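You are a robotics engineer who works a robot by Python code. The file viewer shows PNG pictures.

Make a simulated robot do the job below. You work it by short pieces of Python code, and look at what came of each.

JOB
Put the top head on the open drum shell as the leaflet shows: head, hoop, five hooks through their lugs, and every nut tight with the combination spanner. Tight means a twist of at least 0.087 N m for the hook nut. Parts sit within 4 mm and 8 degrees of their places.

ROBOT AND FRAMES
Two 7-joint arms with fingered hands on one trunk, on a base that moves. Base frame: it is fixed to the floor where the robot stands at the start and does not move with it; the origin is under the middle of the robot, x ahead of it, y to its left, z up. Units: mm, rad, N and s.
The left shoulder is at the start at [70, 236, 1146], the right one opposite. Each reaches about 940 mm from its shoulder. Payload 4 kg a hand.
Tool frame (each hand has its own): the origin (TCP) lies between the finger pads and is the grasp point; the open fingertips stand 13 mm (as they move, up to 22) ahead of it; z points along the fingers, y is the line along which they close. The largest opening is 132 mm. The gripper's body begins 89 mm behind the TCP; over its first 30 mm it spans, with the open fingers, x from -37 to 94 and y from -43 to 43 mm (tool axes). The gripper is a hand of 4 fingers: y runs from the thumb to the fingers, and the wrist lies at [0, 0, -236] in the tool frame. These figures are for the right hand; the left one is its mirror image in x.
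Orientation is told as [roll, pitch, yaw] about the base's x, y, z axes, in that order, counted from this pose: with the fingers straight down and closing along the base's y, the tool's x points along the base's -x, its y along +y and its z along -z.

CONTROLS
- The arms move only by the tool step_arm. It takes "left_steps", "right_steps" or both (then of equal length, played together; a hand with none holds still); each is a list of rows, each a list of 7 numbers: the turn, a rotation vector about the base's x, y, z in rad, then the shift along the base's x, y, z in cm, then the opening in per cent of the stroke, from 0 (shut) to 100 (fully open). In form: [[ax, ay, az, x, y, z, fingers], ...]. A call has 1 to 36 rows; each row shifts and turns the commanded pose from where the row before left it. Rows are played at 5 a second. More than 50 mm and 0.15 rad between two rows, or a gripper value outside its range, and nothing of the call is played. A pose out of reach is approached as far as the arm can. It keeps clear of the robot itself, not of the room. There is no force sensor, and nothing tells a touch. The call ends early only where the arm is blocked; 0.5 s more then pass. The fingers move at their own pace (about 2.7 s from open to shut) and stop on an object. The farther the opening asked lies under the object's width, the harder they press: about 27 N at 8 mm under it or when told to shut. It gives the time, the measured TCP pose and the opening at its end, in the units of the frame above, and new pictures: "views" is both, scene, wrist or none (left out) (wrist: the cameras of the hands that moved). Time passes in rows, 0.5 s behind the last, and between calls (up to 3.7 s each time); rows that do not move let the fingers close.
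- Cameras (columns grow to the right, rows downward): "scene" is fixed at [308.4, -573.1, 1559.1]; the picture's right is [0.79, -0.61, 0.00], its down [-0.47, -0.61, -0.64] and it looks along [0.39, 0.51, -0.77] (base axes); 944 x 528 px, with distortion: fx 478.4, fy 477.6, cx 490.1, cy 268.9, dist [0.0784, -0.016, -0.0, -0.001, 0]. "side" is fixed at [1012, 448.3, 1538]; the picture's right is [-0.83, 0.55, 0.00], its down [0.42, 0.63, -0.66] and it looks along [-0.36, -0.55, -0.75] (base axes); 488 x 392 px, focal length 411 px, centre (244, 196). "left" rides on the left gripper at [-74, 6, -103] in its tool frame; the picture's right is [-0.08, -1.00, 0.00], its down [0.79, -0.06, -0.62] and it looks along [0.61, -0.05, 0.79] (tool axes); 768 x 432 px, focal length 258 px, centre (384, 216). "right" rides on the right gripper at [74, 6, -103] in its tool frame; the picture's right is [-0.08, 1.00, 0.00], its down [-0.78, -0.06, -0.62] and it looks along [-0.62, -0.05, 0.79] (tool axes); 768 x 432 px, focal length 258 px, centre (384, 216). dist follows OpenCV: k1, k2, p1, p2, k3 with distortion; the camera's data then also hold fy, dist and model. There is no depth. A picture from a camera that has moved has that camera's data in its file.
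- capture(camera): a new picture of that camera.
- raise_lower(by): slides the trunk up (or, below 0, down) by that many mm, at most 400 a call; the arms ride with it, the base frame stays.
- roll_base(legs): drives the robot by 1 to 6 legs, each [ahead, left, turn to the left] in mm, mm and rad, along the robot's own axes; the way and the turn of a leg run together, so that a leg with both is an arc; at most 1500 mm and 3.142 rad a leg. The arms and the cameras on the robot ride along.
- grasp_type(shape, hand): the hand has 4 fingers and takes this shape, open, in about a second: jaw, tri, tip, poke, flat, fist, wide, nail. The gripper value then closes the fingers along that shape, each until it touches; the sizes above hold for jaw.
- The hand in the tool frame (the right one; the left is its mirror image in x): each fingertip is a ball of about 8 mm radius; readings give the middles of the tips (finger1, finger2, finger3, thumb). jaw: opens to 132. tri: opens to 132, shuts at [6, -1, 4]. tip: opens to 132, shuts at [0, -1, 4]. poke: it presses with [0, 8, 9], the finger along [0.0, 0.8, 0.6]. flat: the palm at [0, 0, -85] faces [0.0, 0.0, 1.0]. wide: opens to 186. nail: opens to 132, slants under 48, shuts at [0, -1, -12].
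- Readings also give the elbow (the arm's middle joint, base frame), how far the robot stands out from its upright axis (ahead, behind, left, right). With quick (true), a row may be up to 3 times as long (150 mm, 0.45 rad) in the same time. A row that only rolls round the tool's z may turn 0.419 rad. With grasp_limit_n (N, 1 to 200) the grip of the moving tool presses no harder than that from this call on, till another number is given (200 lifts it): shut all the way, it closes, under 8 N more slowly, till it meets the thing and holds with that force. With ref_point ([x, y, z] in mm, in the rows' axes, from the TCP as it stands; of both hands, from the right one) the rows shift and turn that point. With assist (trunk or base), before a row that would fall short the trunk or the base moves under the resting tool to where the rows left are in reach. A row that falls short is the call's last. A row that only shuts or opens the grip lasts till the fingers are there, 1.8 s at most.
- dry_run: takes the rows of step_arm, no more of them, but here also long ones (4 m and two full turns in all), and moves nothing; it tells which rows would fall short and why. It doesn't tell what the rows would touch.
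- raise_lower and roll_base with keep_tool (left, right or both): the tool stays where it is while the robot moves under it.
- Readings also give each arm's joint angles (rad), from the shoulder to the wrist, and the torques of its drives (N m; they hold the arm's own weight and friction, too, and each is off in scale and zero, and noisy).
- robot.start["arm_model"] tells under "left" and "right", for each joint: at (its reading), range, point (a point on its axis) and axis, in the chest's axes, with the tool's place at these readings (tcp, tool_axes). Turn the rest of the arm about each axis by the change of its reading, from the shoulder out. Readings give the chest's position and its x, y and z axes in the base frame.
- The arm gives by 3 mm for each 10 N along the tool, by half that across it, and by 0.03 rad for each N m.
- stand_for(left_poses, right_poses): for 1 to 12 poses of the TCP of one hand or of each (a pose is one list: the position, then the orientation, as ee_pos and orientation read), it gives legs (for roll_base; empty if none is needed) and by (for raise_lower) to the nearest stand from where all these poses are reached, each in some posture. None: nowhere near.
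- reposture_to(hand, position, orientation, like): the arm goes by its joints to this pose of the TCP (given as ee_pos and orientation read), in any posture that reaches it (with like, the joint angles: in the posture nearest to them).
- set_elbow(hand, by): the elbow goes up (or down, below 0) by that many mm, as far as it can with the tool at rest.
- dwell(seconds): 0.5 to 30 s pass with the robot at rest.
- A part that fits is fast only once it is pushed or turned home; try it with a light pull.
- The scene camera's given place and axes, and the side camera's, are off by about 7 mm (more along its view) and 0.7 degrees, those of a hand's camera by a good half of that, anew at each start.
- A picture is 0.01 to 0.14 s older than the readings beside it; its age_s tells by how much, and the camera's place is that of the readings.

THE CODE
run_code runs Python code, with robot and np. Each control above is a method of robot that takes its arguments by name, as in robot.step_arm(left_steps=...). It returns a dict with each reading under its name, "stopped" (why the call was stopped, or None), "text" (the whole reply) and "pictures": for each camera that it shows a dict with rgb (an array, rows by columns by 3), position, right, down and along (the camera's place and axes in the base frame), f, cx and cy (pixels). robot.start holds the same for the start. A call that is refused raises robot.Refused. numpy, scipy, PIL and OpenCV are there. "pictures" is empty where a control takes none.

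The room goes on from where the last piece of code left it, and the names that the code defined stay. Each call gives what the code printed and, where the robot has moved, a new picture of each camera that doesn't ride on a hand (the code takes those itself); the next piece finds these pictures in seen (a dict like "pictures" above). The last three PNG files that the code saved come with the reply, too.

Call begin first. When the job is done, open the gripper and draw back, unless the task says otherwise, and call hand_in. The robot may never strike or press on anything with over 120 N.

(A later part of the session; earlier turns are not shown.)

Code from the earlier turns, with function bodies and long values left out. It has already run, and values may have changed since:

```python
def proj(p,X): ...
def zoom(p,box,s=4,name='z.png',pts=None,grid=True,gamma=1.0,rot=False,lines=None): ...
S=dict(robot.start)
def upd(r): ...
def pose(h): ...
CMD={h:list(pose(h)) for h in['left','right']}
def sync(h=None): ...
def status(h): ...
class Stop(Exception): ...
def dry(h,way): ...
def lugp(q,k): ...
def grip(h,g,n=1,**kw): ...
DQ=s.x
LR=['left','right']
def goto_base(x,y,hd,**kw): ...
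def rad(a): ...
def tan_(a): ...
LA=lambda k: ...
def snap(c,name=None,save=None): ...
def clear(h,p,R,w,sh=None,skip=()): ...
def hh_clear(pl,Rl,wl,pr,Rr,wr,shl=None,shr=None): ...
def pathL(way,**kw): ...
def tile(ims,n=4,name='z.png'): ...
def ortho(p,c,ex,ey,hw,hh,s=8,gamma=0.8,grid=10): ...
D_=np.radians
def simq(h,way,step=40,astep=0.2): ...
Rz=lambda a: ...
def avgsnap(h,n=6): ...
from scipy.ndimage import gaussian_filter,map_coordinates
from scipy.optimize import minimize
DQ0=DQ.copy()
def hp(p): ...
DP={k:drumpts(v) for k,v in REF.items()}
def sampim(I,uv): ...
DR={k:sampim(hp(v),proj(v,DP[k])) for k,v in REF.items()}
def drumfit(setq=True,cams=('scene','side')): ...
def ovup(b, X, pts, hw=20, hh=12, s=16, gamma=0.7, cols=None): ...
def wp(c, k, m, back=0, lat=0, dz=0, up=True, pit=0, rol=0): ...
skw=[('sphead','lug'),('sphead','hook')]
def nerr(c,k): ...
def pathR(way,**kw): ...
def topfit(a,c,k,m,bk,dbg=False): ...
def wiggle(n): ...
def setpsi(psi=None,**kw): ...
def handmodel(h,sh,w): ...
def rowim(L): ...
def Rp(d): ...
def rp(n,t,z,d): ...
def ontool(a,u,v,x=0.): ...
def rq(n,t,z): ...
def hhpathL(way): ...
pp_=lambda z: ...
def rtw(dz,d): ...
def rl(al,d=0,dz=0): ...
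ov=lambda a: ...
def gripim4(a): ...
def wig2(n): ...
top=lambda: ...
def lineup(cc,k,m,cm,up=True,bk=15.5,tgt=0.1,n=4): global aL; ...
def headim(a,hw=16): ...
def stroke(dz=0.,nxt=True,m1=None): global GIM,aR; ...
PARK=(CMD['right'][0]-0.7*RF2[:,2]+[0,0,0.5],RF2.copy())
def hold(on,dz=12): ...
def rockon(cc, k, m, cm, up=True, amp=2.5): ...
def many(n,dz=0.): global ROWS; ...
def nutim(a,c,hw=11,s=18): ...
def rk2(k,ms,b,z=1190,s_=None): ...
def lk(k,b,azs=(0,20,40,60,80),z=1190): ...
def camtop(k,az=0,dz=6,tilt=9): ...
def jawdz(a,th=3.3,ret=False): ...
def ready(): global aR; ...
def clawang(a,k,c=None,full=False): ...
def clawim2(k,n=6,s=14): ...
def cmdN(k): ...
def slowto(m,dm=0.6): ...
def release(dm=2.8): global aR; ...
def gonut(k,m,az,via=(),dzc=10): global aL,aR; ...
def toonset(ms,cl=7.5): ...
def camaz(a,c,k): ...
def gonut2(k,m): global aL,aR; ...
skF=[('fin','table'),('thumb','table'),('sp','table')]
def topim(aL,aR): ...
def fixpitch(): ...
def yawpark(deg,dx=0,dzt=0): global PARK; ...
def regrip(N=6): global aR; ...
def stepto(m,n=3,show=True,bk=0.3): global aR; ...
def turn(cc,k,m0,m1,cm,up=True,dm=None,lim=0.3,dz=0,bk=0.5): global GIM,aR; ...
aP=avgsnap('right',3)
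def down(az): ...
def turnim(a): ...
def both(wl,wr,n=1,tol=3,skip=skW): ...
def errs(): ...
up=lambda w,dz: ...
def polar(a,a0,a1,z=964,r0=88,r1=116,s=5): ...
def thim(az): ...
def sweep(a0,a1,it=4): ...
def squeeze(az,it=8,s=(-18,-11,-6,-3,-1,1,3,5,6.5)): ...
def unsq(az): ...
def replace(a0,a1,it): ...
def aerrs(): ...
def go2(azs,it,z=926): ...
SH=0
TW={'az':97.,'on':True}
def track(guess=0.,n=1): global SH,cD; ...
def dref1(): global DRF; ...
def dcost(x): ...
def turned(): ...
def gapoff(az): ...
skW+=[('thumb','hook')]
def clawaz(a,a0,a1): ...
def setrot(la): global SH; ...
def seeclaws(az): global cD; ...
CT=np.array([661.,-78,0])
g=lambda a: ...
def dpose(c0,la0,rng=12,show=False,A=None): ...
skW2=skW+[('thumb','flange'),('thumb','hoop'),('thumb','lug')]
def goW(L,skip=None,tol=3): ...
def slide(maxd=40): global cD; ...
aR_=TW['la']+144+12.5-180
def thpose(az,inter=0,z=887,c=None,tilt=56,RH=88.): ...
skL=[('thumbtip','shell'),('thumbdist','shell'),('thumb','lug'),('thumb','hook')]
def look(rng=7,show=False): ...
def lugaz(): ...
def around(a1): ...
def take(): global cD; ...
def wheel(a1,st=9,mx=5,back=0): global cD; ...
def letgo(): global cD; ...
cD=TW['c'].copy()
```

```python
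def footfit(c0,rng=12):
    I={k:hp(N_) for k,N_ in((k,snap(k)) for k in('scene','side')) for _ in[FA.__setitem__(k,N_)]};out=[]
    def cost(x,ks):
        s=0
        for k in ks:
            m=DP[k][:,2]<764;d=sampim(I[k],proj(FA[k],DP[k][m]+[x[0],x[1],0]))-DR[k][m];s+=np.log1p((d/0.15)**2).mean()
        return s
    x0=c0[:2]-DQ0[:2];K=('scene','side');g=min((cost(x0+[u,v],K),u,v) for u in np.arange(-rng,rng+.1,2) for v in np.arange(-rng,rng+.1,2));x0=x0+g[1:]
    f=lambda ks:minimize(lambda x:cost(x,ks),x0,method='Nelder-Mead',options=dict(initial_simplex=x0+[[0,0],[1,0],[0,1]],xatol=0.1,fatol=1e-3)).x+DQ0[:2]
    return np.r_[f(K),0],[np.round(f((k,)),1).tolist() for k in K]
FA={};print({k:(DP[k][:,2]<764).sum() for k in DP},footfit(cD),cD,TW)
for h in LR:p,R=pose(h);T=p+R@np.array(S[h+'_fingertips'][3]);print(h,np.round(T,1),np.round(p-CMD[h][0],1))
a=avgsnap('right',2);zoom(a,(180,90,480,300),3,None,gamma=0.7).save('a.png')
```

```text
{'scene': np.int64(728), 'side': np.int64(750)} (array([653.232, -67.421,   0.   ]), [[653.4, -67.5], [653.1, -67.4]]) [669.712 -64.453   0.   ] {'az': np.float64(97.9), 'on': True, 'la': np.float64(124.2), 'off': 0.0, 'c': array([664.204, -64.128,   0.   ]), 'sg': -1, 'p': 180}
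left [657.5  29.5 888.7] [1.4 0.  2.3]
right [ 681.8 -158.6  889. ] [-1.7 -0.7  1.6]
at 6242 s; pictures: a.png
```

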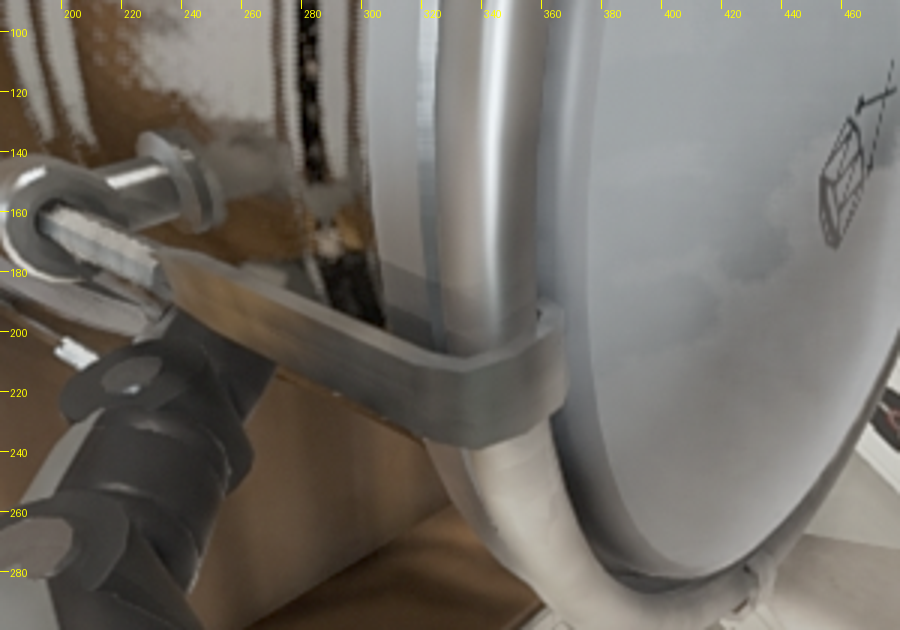

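```python
def clawrot(c,la0,rng=9):
    T=np.zeros(360);an=np.arange(0,360,0.2);rs=np.arange(94,104,0.7)
    for h in LR:
        a=snap(h);g=gaussian_filter(np.sqrt(a['rgb'].astype(float).mean(2)+10),0.7);Q=c+rs[:,None,None]*np.stack([np.cos(D_(an)),np.sin(D_(an)),0*an],-1)[None]+[0,0,965];uv=proj(a,Q.reshape(-1,3))
        ok=((uv[:,0]>2)&(uv[:,0]<765)&(uv[:,1]>2)&(uv[:,1]<429)).reshape(len(rs),-1).all(0)&(np.linalg.norm(Q[7]-a['position'],axis=1)<150);I=sampim(g,uv).reshape(len(rs),-1)
        Gd=gaussian_filter(np.abs(np.gradient(I,axis=1)).mean(0)*(ok&np.roll(ok,3)&np.roll(ok,-3)),2.5,mode='wrap');s=np.sqrt(np.roll(Gd,13)*np.roll(Gd,-14));T+=gaussian_filter(s.reshape(5,360).sum(0),4,mode='wrap')
    d=(np.arange(360)*0.2-la0+36)%72-36;i=np.where(np.abs(d)<rng,T,0).argmax();return la0+d[i],T[i]/np.median(T)
def look(rng=10,show=False):
    c,cs_=footfit(np.r_[DQ[:2],0],rng)
    if np.hypot(*(np.array(cs_[0])-cs_[1]))>4:print('foot fits differ',cs_)
    la,q=clawrot(c,TW['la']);TW['c']=c+[0,-2,0];setrot(la if q>1.5 else TW['la']);DQ[:2]=c[:2]
    if show:
        oc=cD.copy();cD[:]=c;tile(thim(TW['az']),2,'a.png');cD[:]=oc
    return np.round(c[:2],1).tolist(),round(float(la),1),round(float(q),1)
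DQ[:2]=[653.2,-67.4];TW['la']=131.;print(look(show=True));CT=np.array([657.,-74,0])
az=TW['az'];c0=cD.copy();goW([(az,i,887,c0) for i in(1,-3)],skip=skL,tol=-20);print(look());cD=TW['c'].copy();a1=lugaz()+2.5;print(a1)
goW([(az+(a1-az)*f,-5,887,c0+(cD-c0)*f) for f in(0.33,0.66,1)],skip=skL,tol=-20);TW['az']=a1;goW([(a1,i,887,cD) for i in(-2,0,2,4)],skip=skL);print(look())
def wheel(a1,st=9,mx=4,back=0):
    global cD
    sg=TW['sg']
    while (a1-TW['az'])*sg>0.2:
        a0=TW['az'];az=a0+np.clip(a1-a0,-st,st);u=rad(D_(az));t=sg*tan_(D_(az+TW['p']));c0=cD.copy();cm=TW['c'];f0=abs(az-a0)/st
        c1=cm+f0*(u*np.clip((CT-cm)@u,-mx,mx)+t*np.clip((CT-cm)@t,-back,5));la=TW['la']+az-a0
        goW([(a0+(az-a0)*f,4,887,c0+(c1-c0)*f) for f in np.linspace(0,1,5)[1:]],skip=skL,tol=-3);cD=c1;TW['az']=az;setrot(la)
        r=look();print(round(az,1),r,'lag',round((az-lugaz())*sg,1),'off',round((TW['c']-cD)@t,1))
        if abs(az-lugaz())>7:print('lost the lug');raise Stop()
wheel(a1-27);look(show=True)
```

```text
([645.0, -68.2], 129.0, 3.4)
([641.4, -68.5], 129.4, 3.6)
105.4
([641.3, -68.8], 128.4, 4.4)
96.4 ([642.6, -74.0], 124.8, 4.7) lag 1.9 off -0.7
87.4 ([637.7, -74.2], 120.8, 5.9) lag 6.9 off 4.9
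78.4 ([629.6, -71.6], 116.0, 4.1) lag 11.1 off 8.5
lost the lug
Traceback (most recent call last):
  File "code822", line 27, in <module>
    wheel(a1-27);look(show=True)
    ~~~~~^^^^^^^
  File "code822", line 26, in wheel
    if abs(az-lugaz())>7:print('lost the lug');raise Stop()
                                               ^^^^^^^^^^^^
Stop
at 6260 s; pictures: scene, side, a.png
```

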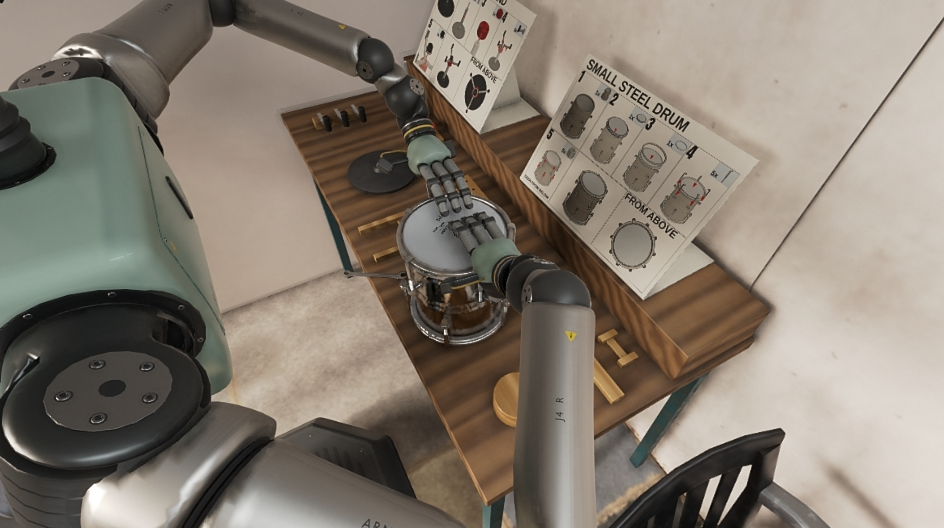

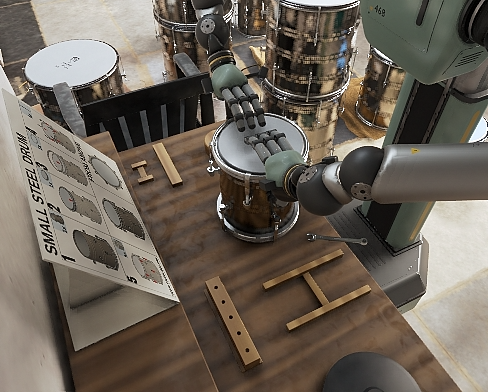

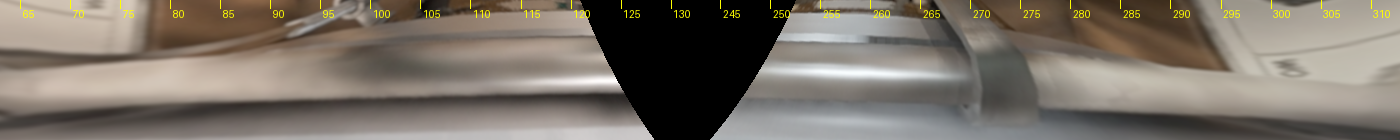

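```python
def go3(L,skip=skL,tol=-3):both([thpose(a,i,887,c) for a,b,i,c in L],[thpose(b,i,887,c) for a,b,i,c in L],skip=skip,tol=tol)
def near(a,guess):return guess+((a-guess+36)%72-36)
def laz(ex=0):return near(TW['la']-TW['sg']*(9.5+ex),TW['aL']),near(TW['la']-TW['sg']*(9.5+ex),TW['aR'])
def out3():
    global cD
    aL_,aR_=TW['aL'],TW['aR'];c0=cD.copy();look();c1=TW['c'];a,b=laz(3) if TW['both'] else (aL_,laz(3)[1])
    go3([(aL_+(a-aL_)*f,aR_+(b-aR_)*f,i,c0+(c1-c0)*f) for i,f in((-2,0.3),(-5,0.7),(-9,1),(-20,1),(-31,1),(-42,1))],tol=-30);cD=c1.copy();TW.update(aL=a,aR=b);print('free',look())
def round3(a,b):
    n=int(max(abs(a-TW['aL']),abs(b-TW['aR']))/7.5)+2;go3([(x,y,-42,cD) for x,y in zip(np.linspace(TW['aL'],a,n)[1:],np.linspace(TW['aR'],b,n)[1:])],skip=[],tol=3);TW.update(aL=a,aR=b)
def in3():
    global cD
    print('in',look());cD=TW['c'].copy();a,b=laz(3.5);go3([(a,b,i,cD) for i in(-42,-32,-22,-12,-6,-2)],skip=skL[:2],tol=1.5);TW.update(aL=a,aR=b,both=True)
def wheel3(la1,st=9):
    global cD
    sg=TW['sg']
    for it in range(12):
        if (la1-TW['la'])*sg<1.5:break
        d=np.clip(la1-TW['la'],-st,st);cm=TW['c'];v=CT-cm;v*=min(1,0.7*abs(d)/max(np.linalg.norm(v),1e-6));c0=cD.copy();c1=cm+v;a0,b0=TW['aL'],TW['aR'];a,b=laz(-1.0);a+=d;b+=d;la=TW['la']+d
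        go3([(a0+(a-a0)*f,b0+(b-b0)*f,-2,c0+(c1-c0)*f) for f in np.linspace(0,1,5)[1:]],tol=-12);cD=c1;TW.update(aL=a,aR=b);setrot(la);DQ[:2]=c1[:2]+[0,2]
        r=look();lag=(a-laz()[0])*sg;print(round(a,1),round(b,1),r,'lag',round(lag,1),'off',np.round((TW['c']-cD)[:2],1))
        if abs(lag)>7 or np.linalg.norm(TW['c']-cD)>11:print('lost');raise Stop()
TW.update(aL=TW['az'],aR=TW['az']+180,both=False);out3();a,b=near(TW['la']+13,128),near(TW['la']+13,272);print(a,b)
print(dry('left',[thpose(x,-42) for x in(100,a)]+[thpose(a,-2)])[:200],dry('right',[thpose(x,-2,c=CT) for x in(b,245,225)])[:200])
round3(a,b);in3();wheel3(TW['la']-27)
```

```text
free ([629.2, -71.6], 114.0, 6.0)
127.0 271.0
left hand would fall short: row 2, 3 (row 2: joint 4 at its end (1 is at the shoulder); short by 16.0 mm and 0.14 rad; the last pose is in reach with the trunk moved by 50.0 mm; with assist the robot  every row is in reach
right fingertips at the last pose, as now bent (base frame): [[623.0, -74.0, 993.0], [639.0, -91.0, 994.0], [655.0, -106.0, 993.0], [587.0, -142.0, 887.0]]
MSG ['left hand out of reach, approached as far as the arm can: row 6 (row 6: joint 4 at its end (1 is at the shoulder); short by 4.0 mm and 0.035 rad)']
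STOPPED None
left p=[582.2  17.  944.7] o=[ 0.979 -0.003 -2.645] w=112.1 err=[-68.3 -11.9   1.2] aerr=[-0.002  0.003  0.699] q=[ 1.57  1.49 -1.99  2.52 -0.3  -0.22  1.31]
right p=[ 630.9 -177.1  942.7] o=[0.979 0.003 0.024] w=111.8 err=[-3.1  1.2 -0.8] aerr=[ 0.002  0.003 -0.02 ] q=[ 1.22  0.87 -1.28  1.78 -0.95  0.51  0.82]
Traceback (most recent call last):
  File "code823", line 9, in round3
    n=int(max(abs(a-TW['aL']),abs(b-TW['aR']))/7.5)+2;go3([(x,y,-42,cD) for x,y in zip(np.linspace(TW['aL'],a,n)[1:],np.linspace(TW['aR'],b,n)[1:])],skip=[],tol=3);TW.update(aL=a,aR=b)
                                                      ~~~^^^^^^^^^^^^^^^^^^^^^^^^^^^^^^^^^^^^^^^^^^^^^^^^^^^^^^^^^^^^^^^^^^^^^^^^^^^^^^^^^^^^^^^^^^^^^^^^^^^^^^^^^^
  File "code823", line 1, in go3
    def go3(L,skip=skL,tol=-3):both([thpose(a,i,887,c) for a,b,i,c in L],[thpose(b,i,887,c) for a,b,i,c in L],skip=skip,tol=tol)
                               ~~~~^^^^^^^^^^^^^^^^^^^^^^^^^^^^^^^^^^^^^^^^^^^^^^^^^^^^^^^^^^^^^^^^^^^^^^^^^^^^^^^^^^^^^^^^^^^^^
  File "code804", line 7, in both
    return play({'left':rl,'right':rr},{'left':el,'right':er},True)
  File "code12", line 11, in play
    raise Stop()
Stop
at 6268 s; pictures: scene, side
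```

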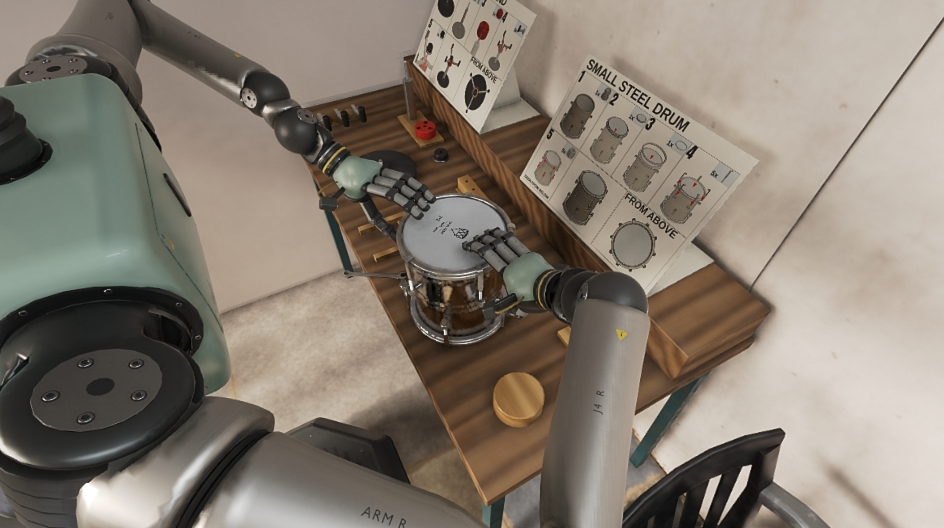

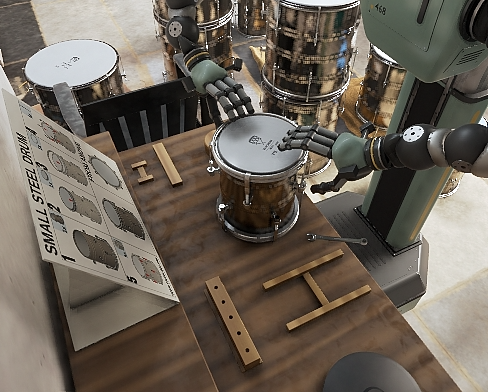

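```python
r=upd(robot.raise_lower(by=60,keep_tool='both'));sync();print(r['stopped'],S['chest position']);TW.update(aL=118.4,aR=271.)
t1,t2=dry('left',[thpose(x,-42) for x in(120,127)]+[thpose(127,-2)]+[thpose(x,-2,c=CT) for x in(100,70,45)]),dry('right',[thpose(x,-2,c=CT) for x in(271,245,225,260,297)]);print(t1[:250],t2[:250])
if 'row 2' not in t1:round3(127,271);in3();wheel3(TW['la']-45)
```

```text
None [144.3, -60.0, 1263.6]
every row is in reach
left fingertips at the last pose, as now bent (base frame): [[657.0, -40.0, 992.0], [673.0, -56.0, 992.0], [689.0, -73.0, 992.0], [725.0, -4.0, 886.0]] every row is in reach
right fingertips at the last pose, as now bent (base frame): [[648.0, -106.0, 993.0], [669.0, -97.0, 993.0], [689.0, -85.0, 993.0], [703.0, -162.0, 887.0]]
in ([629.4, -71.8], 111.8, 4.0)
111.3 255.3 ([634.9, -71.0], 104.8, 4.6) lag 3.0 off [-0.7  0.8]
104.3 248.3 ([640.5, -70.9], 96.4, 5.1) lag 1.6 off [-0.7  0.4]
95.9 239.9 ([646.8, -70.4], 89.2, 5.2) lag 2.8 off [0.1 0.9]
88.7 232.7 ([654.1, -71.8], 81.2, 5.0) lag 2.0 off [ 1.1 -0.5]
80.7 224.7 ([657.7, -72.0], 75.0, 4.8) lag 3.8 off [ 0.7 -0. ]
75.3 219.3 ([658.6, -71.6], 68.6, 5.3) lag 2.8 off [1.6 0.4]
75.3 219.3 ([658.6, -71.6], 68.4, 5.6) lag 2.6 off [1.2 0.3]
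75.3 219.3 ([658.7, -71.7], 68.4, 5.4) lag 2.6 off [1.1 0.2]
75.3 219.3 ([658.6, -71.7], 68.4, 5.5) lag 2.6 off [1.  0.2]
75.3 219.3 ([658.7, -71.7], 68.4, 5.4) lag 2.6 off [1.2 0.2]
75.3 219.3 ([658.7, -71.7], 68.4, 5.4) lag 2.6 off [1.1 0.2]
75.3 219.3 ([658.6, -71.8], 68.4, 5.6) lag 2.6 off [1.1 0.1]
at 6299 s; pictures: scene, side
```

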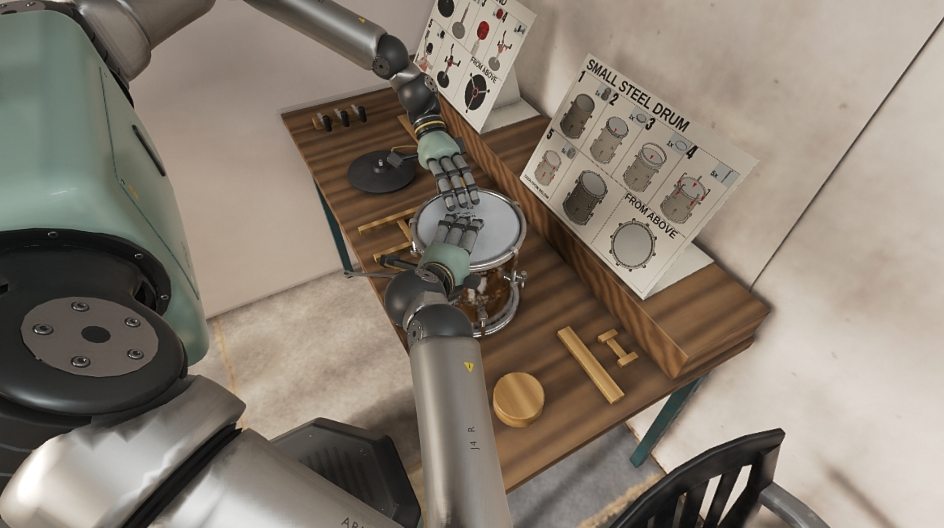

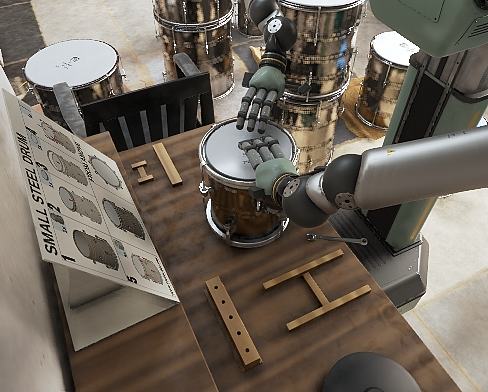

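```python
def wheel3(la1,st=10):
    global cD
    sg=TW['sg']
    for it in range(9):
        if (la1-TW['la'])*sg<1.5:break
        d=np.clip(la1-TW['la'],-st,st);cm=TW['c'];v=CT-cm;v*=min(1,0.7*abs(d)/max(np.linalg.norm(v),1e-6));c0=cD.copy();c1=cm+v;a0,b0=TW['aL'],TW['aR'];a,b=laz(-2.5);a+=d;b+=d;la=TW['la']+d
        go3([(a0+(a-a0)*f,b0+(b-b0)*f,-2,c0+(c1-c0)*f) for f in np.linspace(0,1,5)[1:]],tol=-12);cD=c1;TW.update(aL=a,aR=b);setrot(la);DQ[:2]=c1[:2]+[0,2]
        r=look();lag=(a-laz()[0])*sg;print(round(a,1),round(b,1),r,'lag',round(lag,1),'off',np.round((TW['c']-cD)[:2],1))
        if abs(lag)>7 or np.linalg.norm(TW['c']-cD)>11:print('lost');raise Stop()
CT=np.array([661.,-78,0]); out3(); round3(near(TW['la']+13,80),near(TW['la']+13,297)); in3(); wheel3(39.5); out3(); print(SH, turned(), [(k,(k+SH)%5,round(np.degrees(LA(k))%360,1)) for k in range(5)])
```

```text
free ([658.5, -71.9], 68.4, 4.4)
foot fits differ [[654.4, -71.6], [658.7, -72.0]]
in ([658.6, -72.1], 64.2, 3.3)
61.2 277.2 ([660.2, -79.3], 53.0, 4.2) lag 1.3 off [-0.8 -3.3]
50.0 266.0 ([660.4, -81.3], 42.4, 4.1) lag 1.9 off [-0.6 -5.3]
46.5 262.5 ([660.4, -82.8], 38.2, 4.7) lag 1.2 off [-0.2 -3.5]
free ([660.2, -82.9], 34.2, 3.3)
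2 -134.59196460201355 [(0, 2, np.float64(178.2)), (1, 3, np.float64(250.2)), (2, 4, np.float64(322.2)), (3, 0, np.float64(34.2)), (4, 1, np.float64(106.2))]
at 6322 s; pictures: scene, side
```

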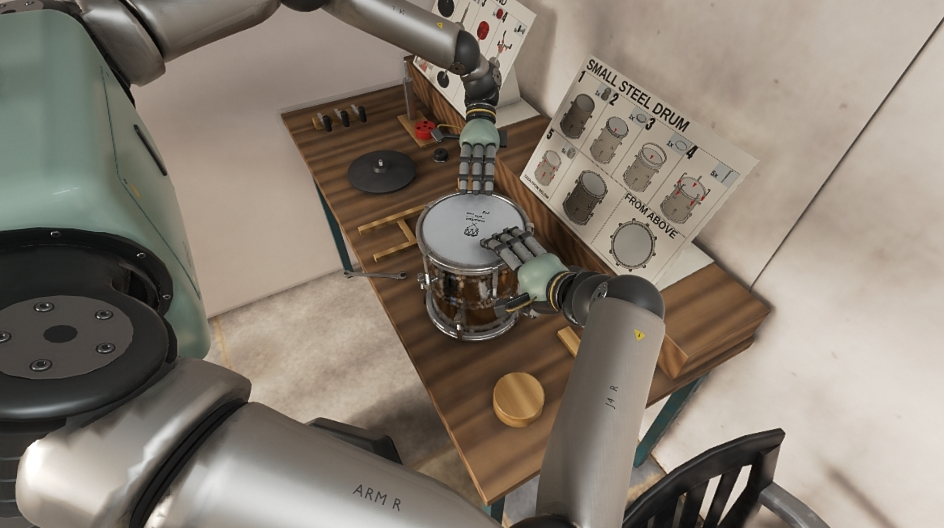

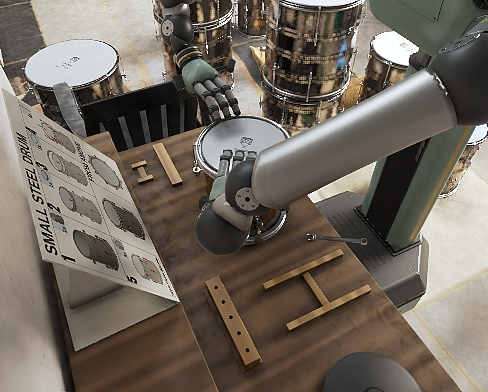

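```python
setrot(38.2);DQ[:2]=[660.2,-82.9]
both([(CMD['left'][0]+[0,0,40]+20*rad(D_(TW['aL'])),CMD['left'][1],85),(CMD['left'][0]+[0,0,110],CMD['left'][1],85)],[(CMD['right'][0]+[0,0,40]+20*rad(D_(TW['aR'])),CMD['right'][1],85),(CMD['right'][0]+[0,0,110],CMD['right'][1],85)],3,skip=[])
wl=[(np.array([690,-20,1050.]),down(5),12)];wr=[(np.array([542,-203,1060.]),Rz(0.167)@PARK[1],12)];print(dry('left',wl)[:100],dry('right',wr)[:100])
pathL(wl,quiet=True);pathR(wr,quiet=True);r=upd(robot.raise_lower(by=-65,keep_tool='both'));sync();print(r['stopped'],S['chest position'])
goto_base(17.5,-53.6,-0.205);print(status('left'));print(status('right'))
print(footfit(np.r_[DQ[:2],0]));drumfit(setq=False);print(DQ[:2]-DQ0[:2],np.degrees(DQ[4]-DQ0[4]))
vP=np.r_[PARK[1][:2,2],0];vP/=np.linalg.norm(vP);w=[(PARK[0]-50*vP+[-10,-40,170],PARK[1],12),(PARK[0]+[0,0,1]-50*vP,PARK[1],12),(PARK[0]+[0,0,1]-25*vP,PARK[1],12)];print(dry('right',w)[:200],simq('right',w))
```

```text
every row is in reach
left fingertips at the last pose, as now bent (base frame): [[671.0, -85.0, 10 every row is in reach
right fingertips at the last pose, as now bent (base frame): [[522.0, -194.0, 
hand-hand (68.4, 'fin', 'fintip')
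None [143.2, -61.8, 1201.8]
base None [16.4, -54.6, -0.201] [[562.4, -48.5, 1049.9], [407.3, -222.3, 1059.9]]
left p=[ 562.4  -48.5 1049.9] o=[-0.001  0.    -3.122] w=18.0 err=[0. 0. 0.] aerr=[0. 0. 0.] q=[ 2.3   0.35 -2.14  1.71 -1.2   0.64  1.51]
right p=[ 407.3 -222.3 1059.9] o=[ 1.655 -0.002 -0.507] w=17.3 err=[0. 0. 0.] aerr=[0. 0. 0.] q=[ 0.38  1.41 -0.92  2.36  0.14  0.43  1.07]
(array([660.339, -82.843,   0.   ]), [[660.2, -82.7], [660.4, -83.0]])
drum shift [  6.1 -17.8] deg 13.34 cost 4.641 [array([  6.3, -17. ,  25. ]), array([  3.6, -19.4,  21. ])]
[  4.5 -20.3] 13.408035397986469
every row is in reach
right fingertips at the last pose, as now bent (base frame): [[464.0, 126.0, 758.0], [482.0, 113.0, 758.0], [502.0, 101.0, 758.0], [483.0, 114.0, 724.0]] ((0.17, 4, 0), (26, 'stack', 6), array([ 0.3 ,  0.13, -1.31,  1.23,  0.16,  0.43,  0.39]))
at 6333 s; pictures: scene, side
```

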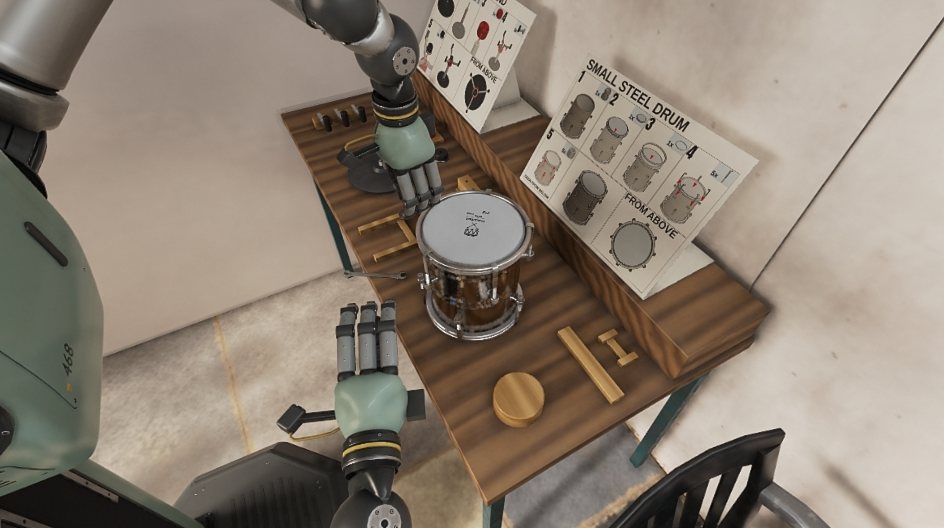

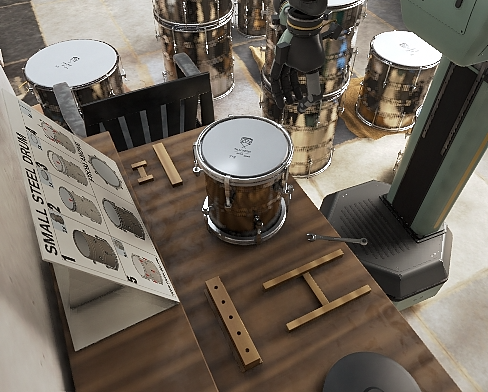

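```python
DQ[:2]=[660.8,-82];print(S['right_elbow'])
p_,R_=camtop(0,10,dz=20);pathL([(p_+[0,0,25],R_,12),(p_,R_,12)],quiet=True)
pathR(w,step=40,quiet=True,skip=skF,tol=2,hh=5);pathR([(PARK[0]+[0,0,1],PARK[1],12)],step=6,quiet=True,skip=skF,tol=0,hh=5);upd(robot.dwell(seconds=0.5));aR=avgsnap('right',3);tile([gripim4(aP),gripim4(aR)],1,'a.png');print(status('right'),aP['tp'],aR['tp'])
```

```text
[17.0, -639.6, 1133.5]
hand-hand (153.9, 'cam', 'fintip')
right p=[495.1 129.7 740.6] o=[ 1.654  0.001 -0.603] w=17.3 err=[-0.3 -0.8 -1.7] aerr=[-0.003  0.003  0.004] q=[ 0.31  0.07 -1.29  1.16  0.14  0.43  0.37] [494.047 130.357 741.884] [494.779 130.721 741.441]
at 6340 s; pictures: scene, side, a.png
```

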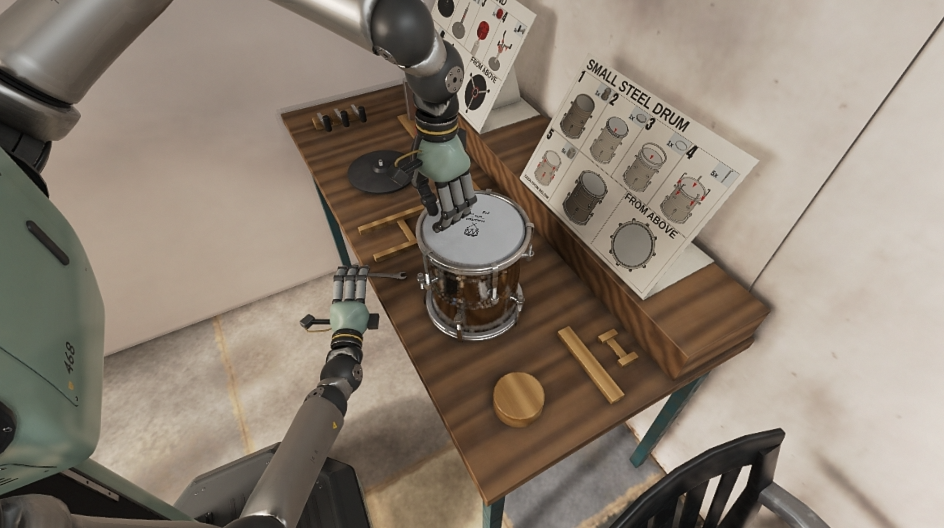

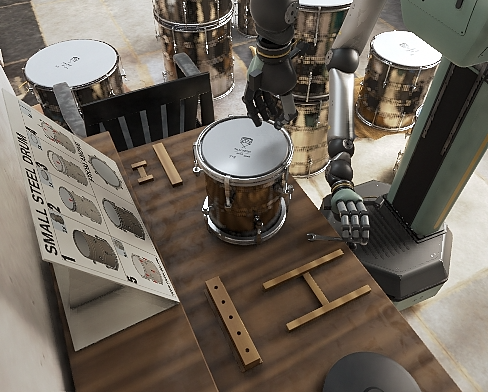

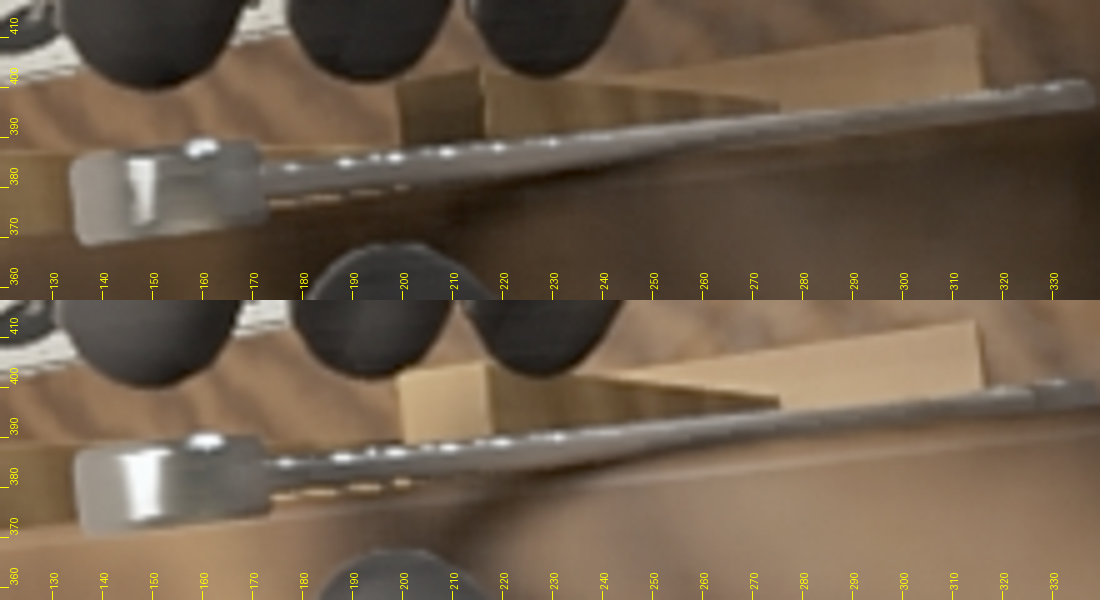

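```python
yawpark(0,-0.9,0.2);pathR([(PARK[0]+[0,0,1.3],PARK[1],7)],step=3,quiet=True,skip=skF,tol=0,hh=5);grip('right',7,2,grasp_limit_n=6)
grip('right',0,7,grasp_limit_n=6);print(S['right_fingertips']);pathR([(PARK[0]+[0,0,12],PARK[1])],step=4,quiet=True,skip=skF,tol=0,hh=5);HOLD=True
aR=avgsnap('right',3);setpsi(-4.1,pitch=0.0);fixpitch();print(S['right_fingertips']);tile([gripim4(aR),headim(aR)],1,'b.png')
gap=S['right_fingertips'][1][1]-S['right_fingertips'][3][1]
if gap>15:
    c0_=np.r_[lugp(DQ,0)[:2],875.3];pathR([(PARK[0]+[-15,0,70],PARK[1]),wp(c0_,0,-35,55,0,-10)],step=25,quiet=True,skip=skw+skF,tol=2);ims=[]
    for m in(-35,-18,0):
        pathR([wp(c0_,0,m,32,0,-10)],step=20,skip=skw,tol=6,quiet=True);aR=avgsnap('right',5);print(m,round(camaz(aR,c0_,0)%360,1));ims.append(ovup(aR,c0_,np.zeros((0,3)),13,9,20))
    t,x,im=clawim2(0);print(t,x);tile(ims+[im.resize((360,360))],2,'a.png')
```

```text
[[22.8, 7.8, 5.7], [-0.1, 8.0, 4.6], [-22.6, 7.7, 4.4], [-0.7, -9.1, 3.9]]
jaw dz -2.6 0.566 pitch 1.2; [[22.8, 7.8, 5.7], [-0.1, 8.0, 4.6], [-22.6, 7.7, 4.4], [-0.7, -9.1, 3.9]]
-35 342.9
-18 359.5
0 18.0
(-1.5, -2.5) -2.3
at 6352 s; pictures: scene, side, b.png, a.png
```

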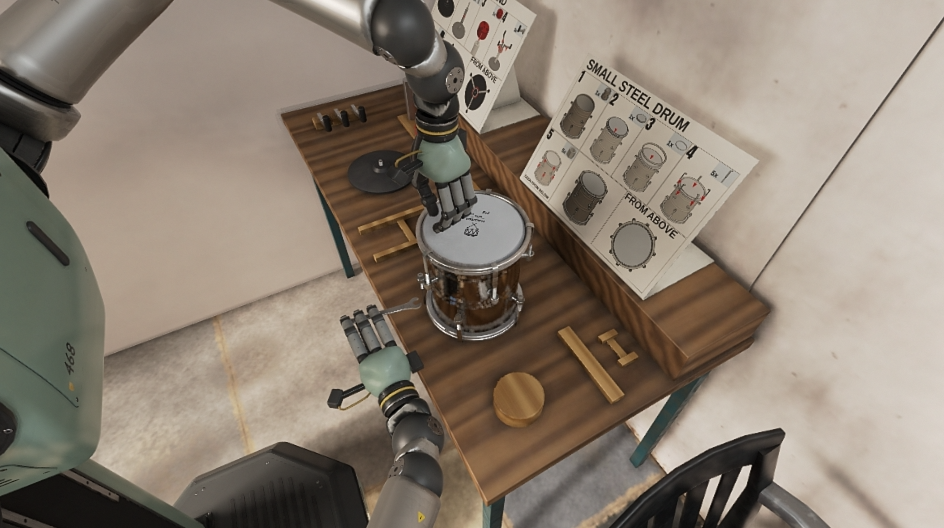

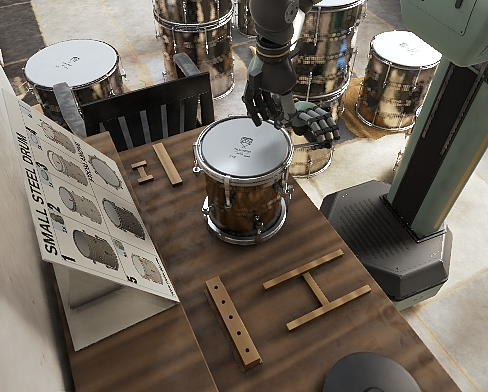

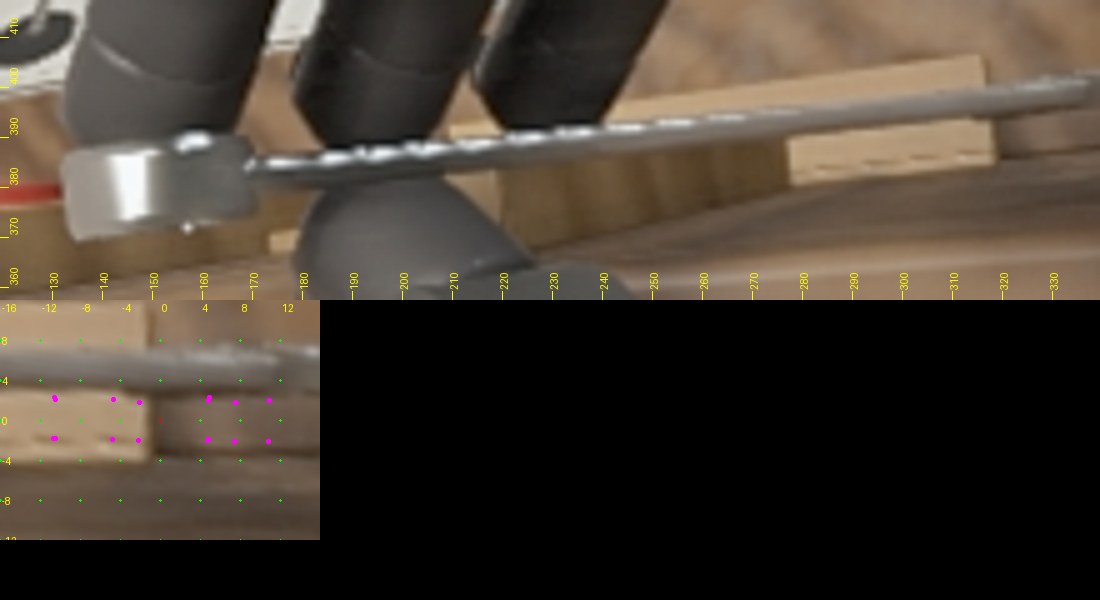

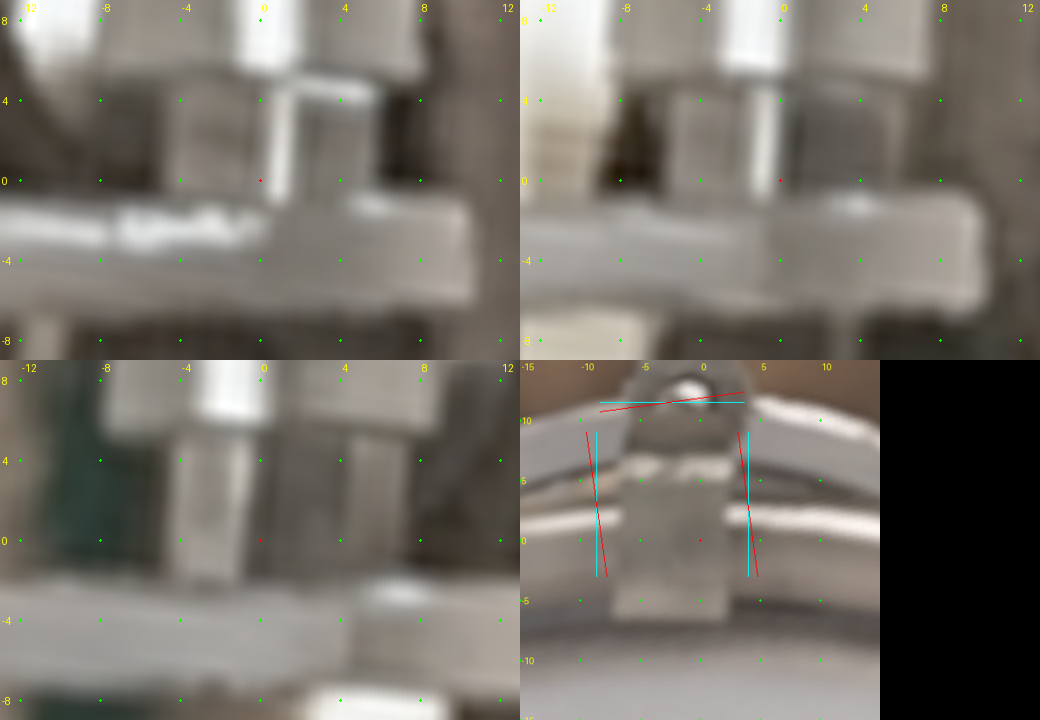

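```python
setpsi(-7.0,pitch=-1.1);pathR([wp(c0_,0,-5,26)],step=10,skip=skw,tol=5,quiet=True);aR=avgsnap('right',3);aL=avgsnap('left',2);r=topfit(aL,c0_,0,-5,26);print(r[:4],nerr(c0_,0),jawdz(aR,3.9),S['right_fingertips'])
def gripim5(a):return zoom(a,(358,120,422,364),4.5,None,gamma=0.7).rotate(90,expand=True)
A=LA(0)-D_(5);tile([gripim5(aR),rowim([headim(aR,20),ortho(aL,c0_+16*rad(A),tan_(A),-rad(A),20,24,s=5,grid=4,gamma=0.7)])],1,'a.png')
```

```text
(array([ 6.19, 27.48]), array([ 1.1, -0. ]), np.float64(0.081), np.float64(0.077)) m -5.0 back 25.2 lat -2.0 dz 0.0 (-1.8, -0.2, 0.79) [[22.7, 7.4, 5.1], [-0.1, 8.0, 4.6], [-23.5, 7.0, 3.7], [-0.7, -9.1, 3.9]]
at 6353 s; pictures: scene, side, a.png
```

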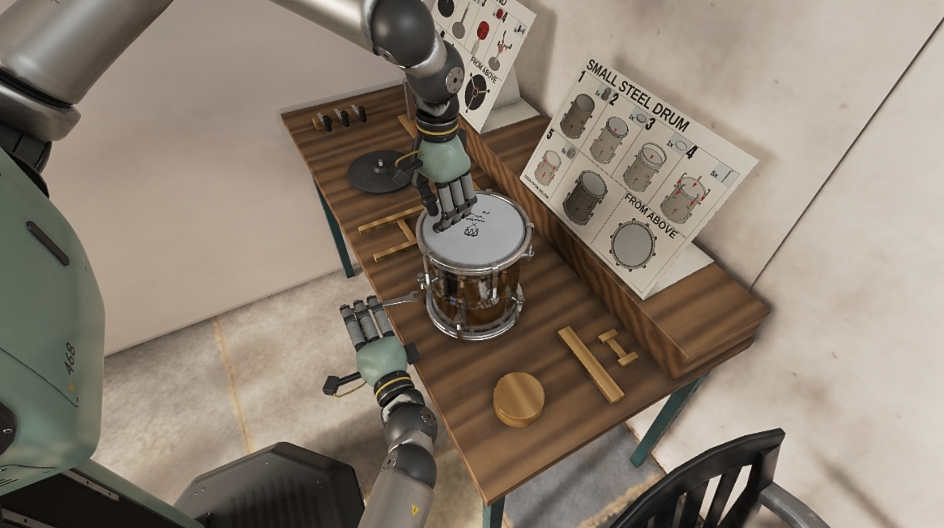

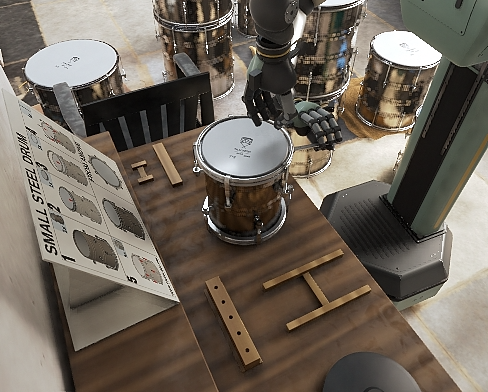

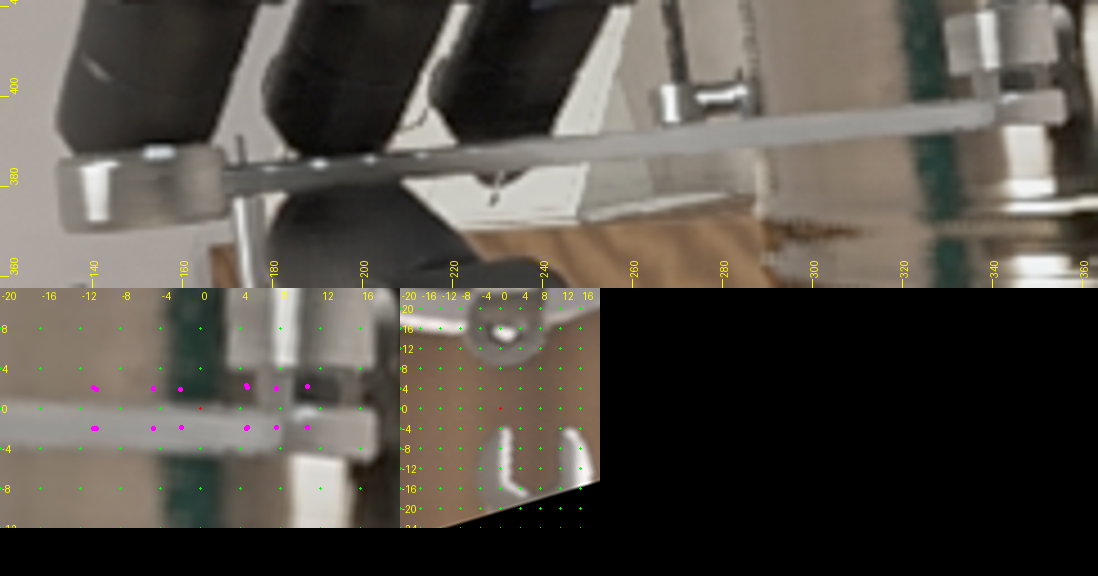

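```python
setpsi(-10.5,pitch=-0.3)
pathR([(CMD['right'][0]+20*rad(A),CMD['right'][1]),(PARK[0]+[-15,0,80],PARK[1]),(PARK[0]+[0,0,12],PARK[1])],step=25,quiet=True,skip=skw+skF,tol=2);ims=[gripim5(snap('right'))]
pathR([(PARK[0]+[0,0,1.3],PARK[1])],step=3,quiet=True,skip=skF,tol=0,hh=5);ims.append(gripim5(snap('right')));grip('right',7,3,grasp_limit_n=6);aR=avgsnap('right',2);ims.append(gripim5(aR));tile(ims,1,'a.png');print(S['right_fingertips'])
```

```text
[[22.9, 13.0, 5.0], [0.7, 11.6, 4.5], [-23.2, 11.3, 4.9], [0.2, -13.8, 2.8]]
at 6359 s; pictures: scene, side, a.png
```

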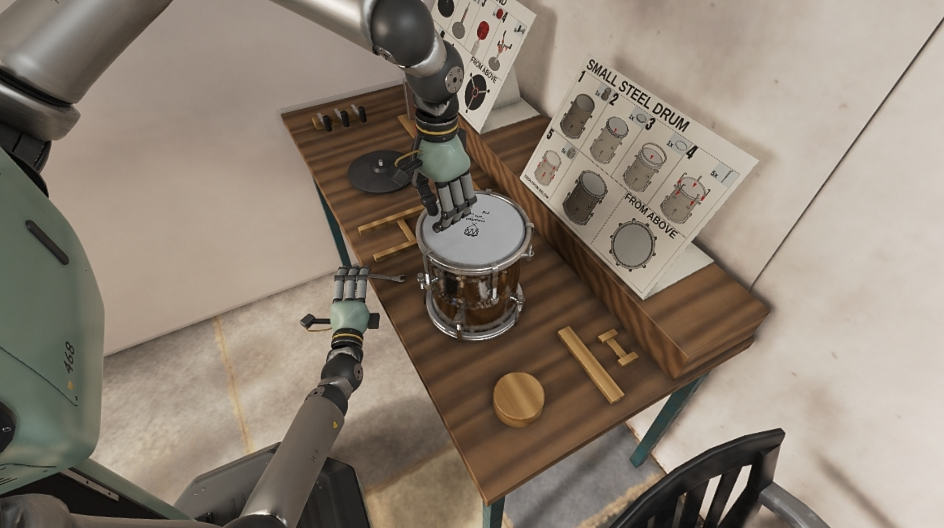

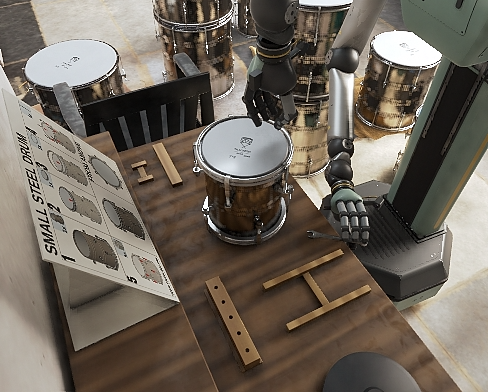

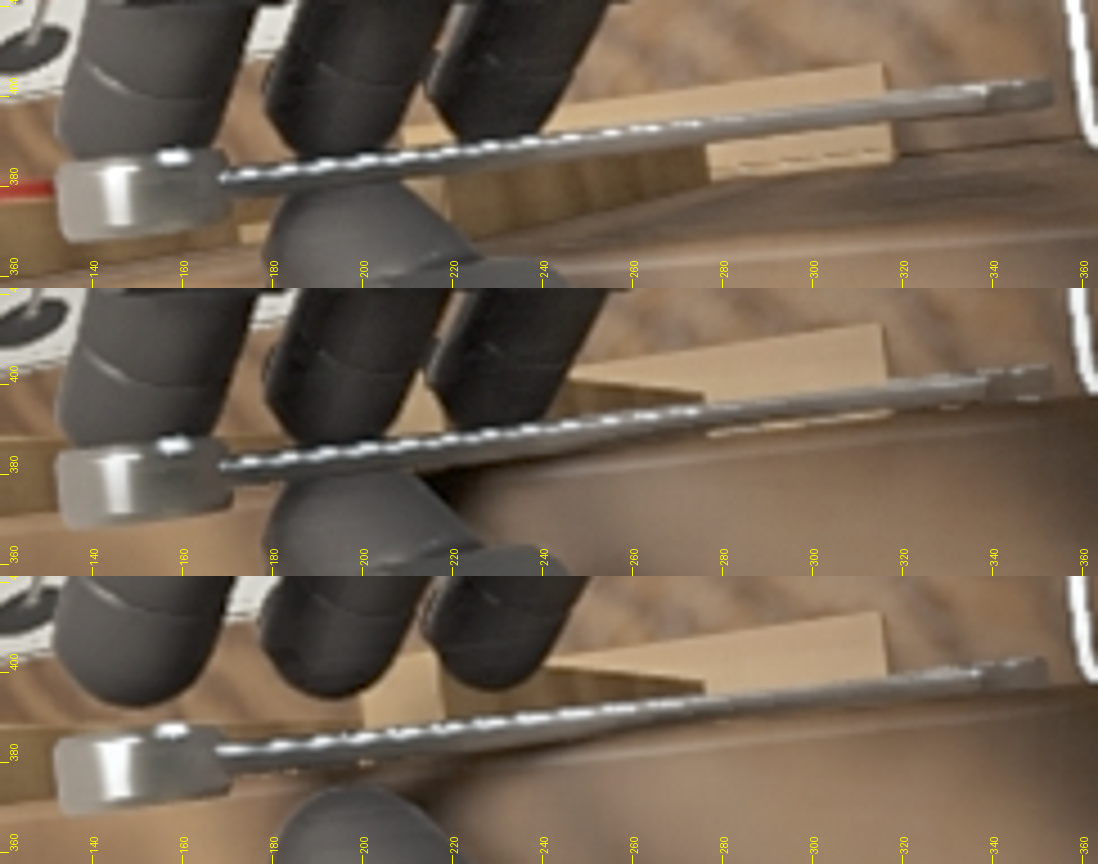

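```python
yawpark(-6.3,0.4,0);pathR([(PARK[0]+[0,0,1.3],PARK[1],7)],step=3,astep=0.04,quiet=True,skip=skF,tol=0,hh=5);ims=[gripim5(snap('right'))]
grip('right',0,7,grasp_limit_n=7.5);print(S['right_fingertips']);pathR([(PARK[0]+[0,0,12],PARK[1])],step=4,quiet=True,skip=skF,tol=0,hh=5);ims.append(gripim5(snap('right')))
setpsi(-3.0,pitch=-0.3);pathR([(PARK[0]+[-15,0,70],PARK[1]),wp(c0_,0,-25,55),wp(c0_,0,-5,24)],step=25,quiet=True,skip=skw+skF,tol=2)
aR=avgsnap('right',3);aL=avgsnap('left',2);r=topfit(aL,c0_,0,-5,24);print(r[:4],nerr(c0_,0),jawdz(aR,3.9),S['right_fingertips']);tile(ims+[gripim5(aR),rowim([headim(aR,20),r[4].resize((175,240))])],1,'a.png')
```

```text
[[23.2, 7.3, 4.6], [-0.3, 7.4, 5.1], [-23.0, 7.4, 5.2], [0.3, -10.1, 3.4]]
(array([-1.59, 24.93]), array([1.1, 0.1]), np.float64(0.08), np.float64(0.079)) m -4.8 back 25.0 lat -3.8 dz -0.7 (0.4, -0.2, 0.85) [[23.2, 7.3, 4.6], [-0.6, 6.5, 4.9], [-23.1, 7.2, 4.9], [0.3, -10.1, 3.4]]
at 6367 s; pictures: scene, side, a.png
```

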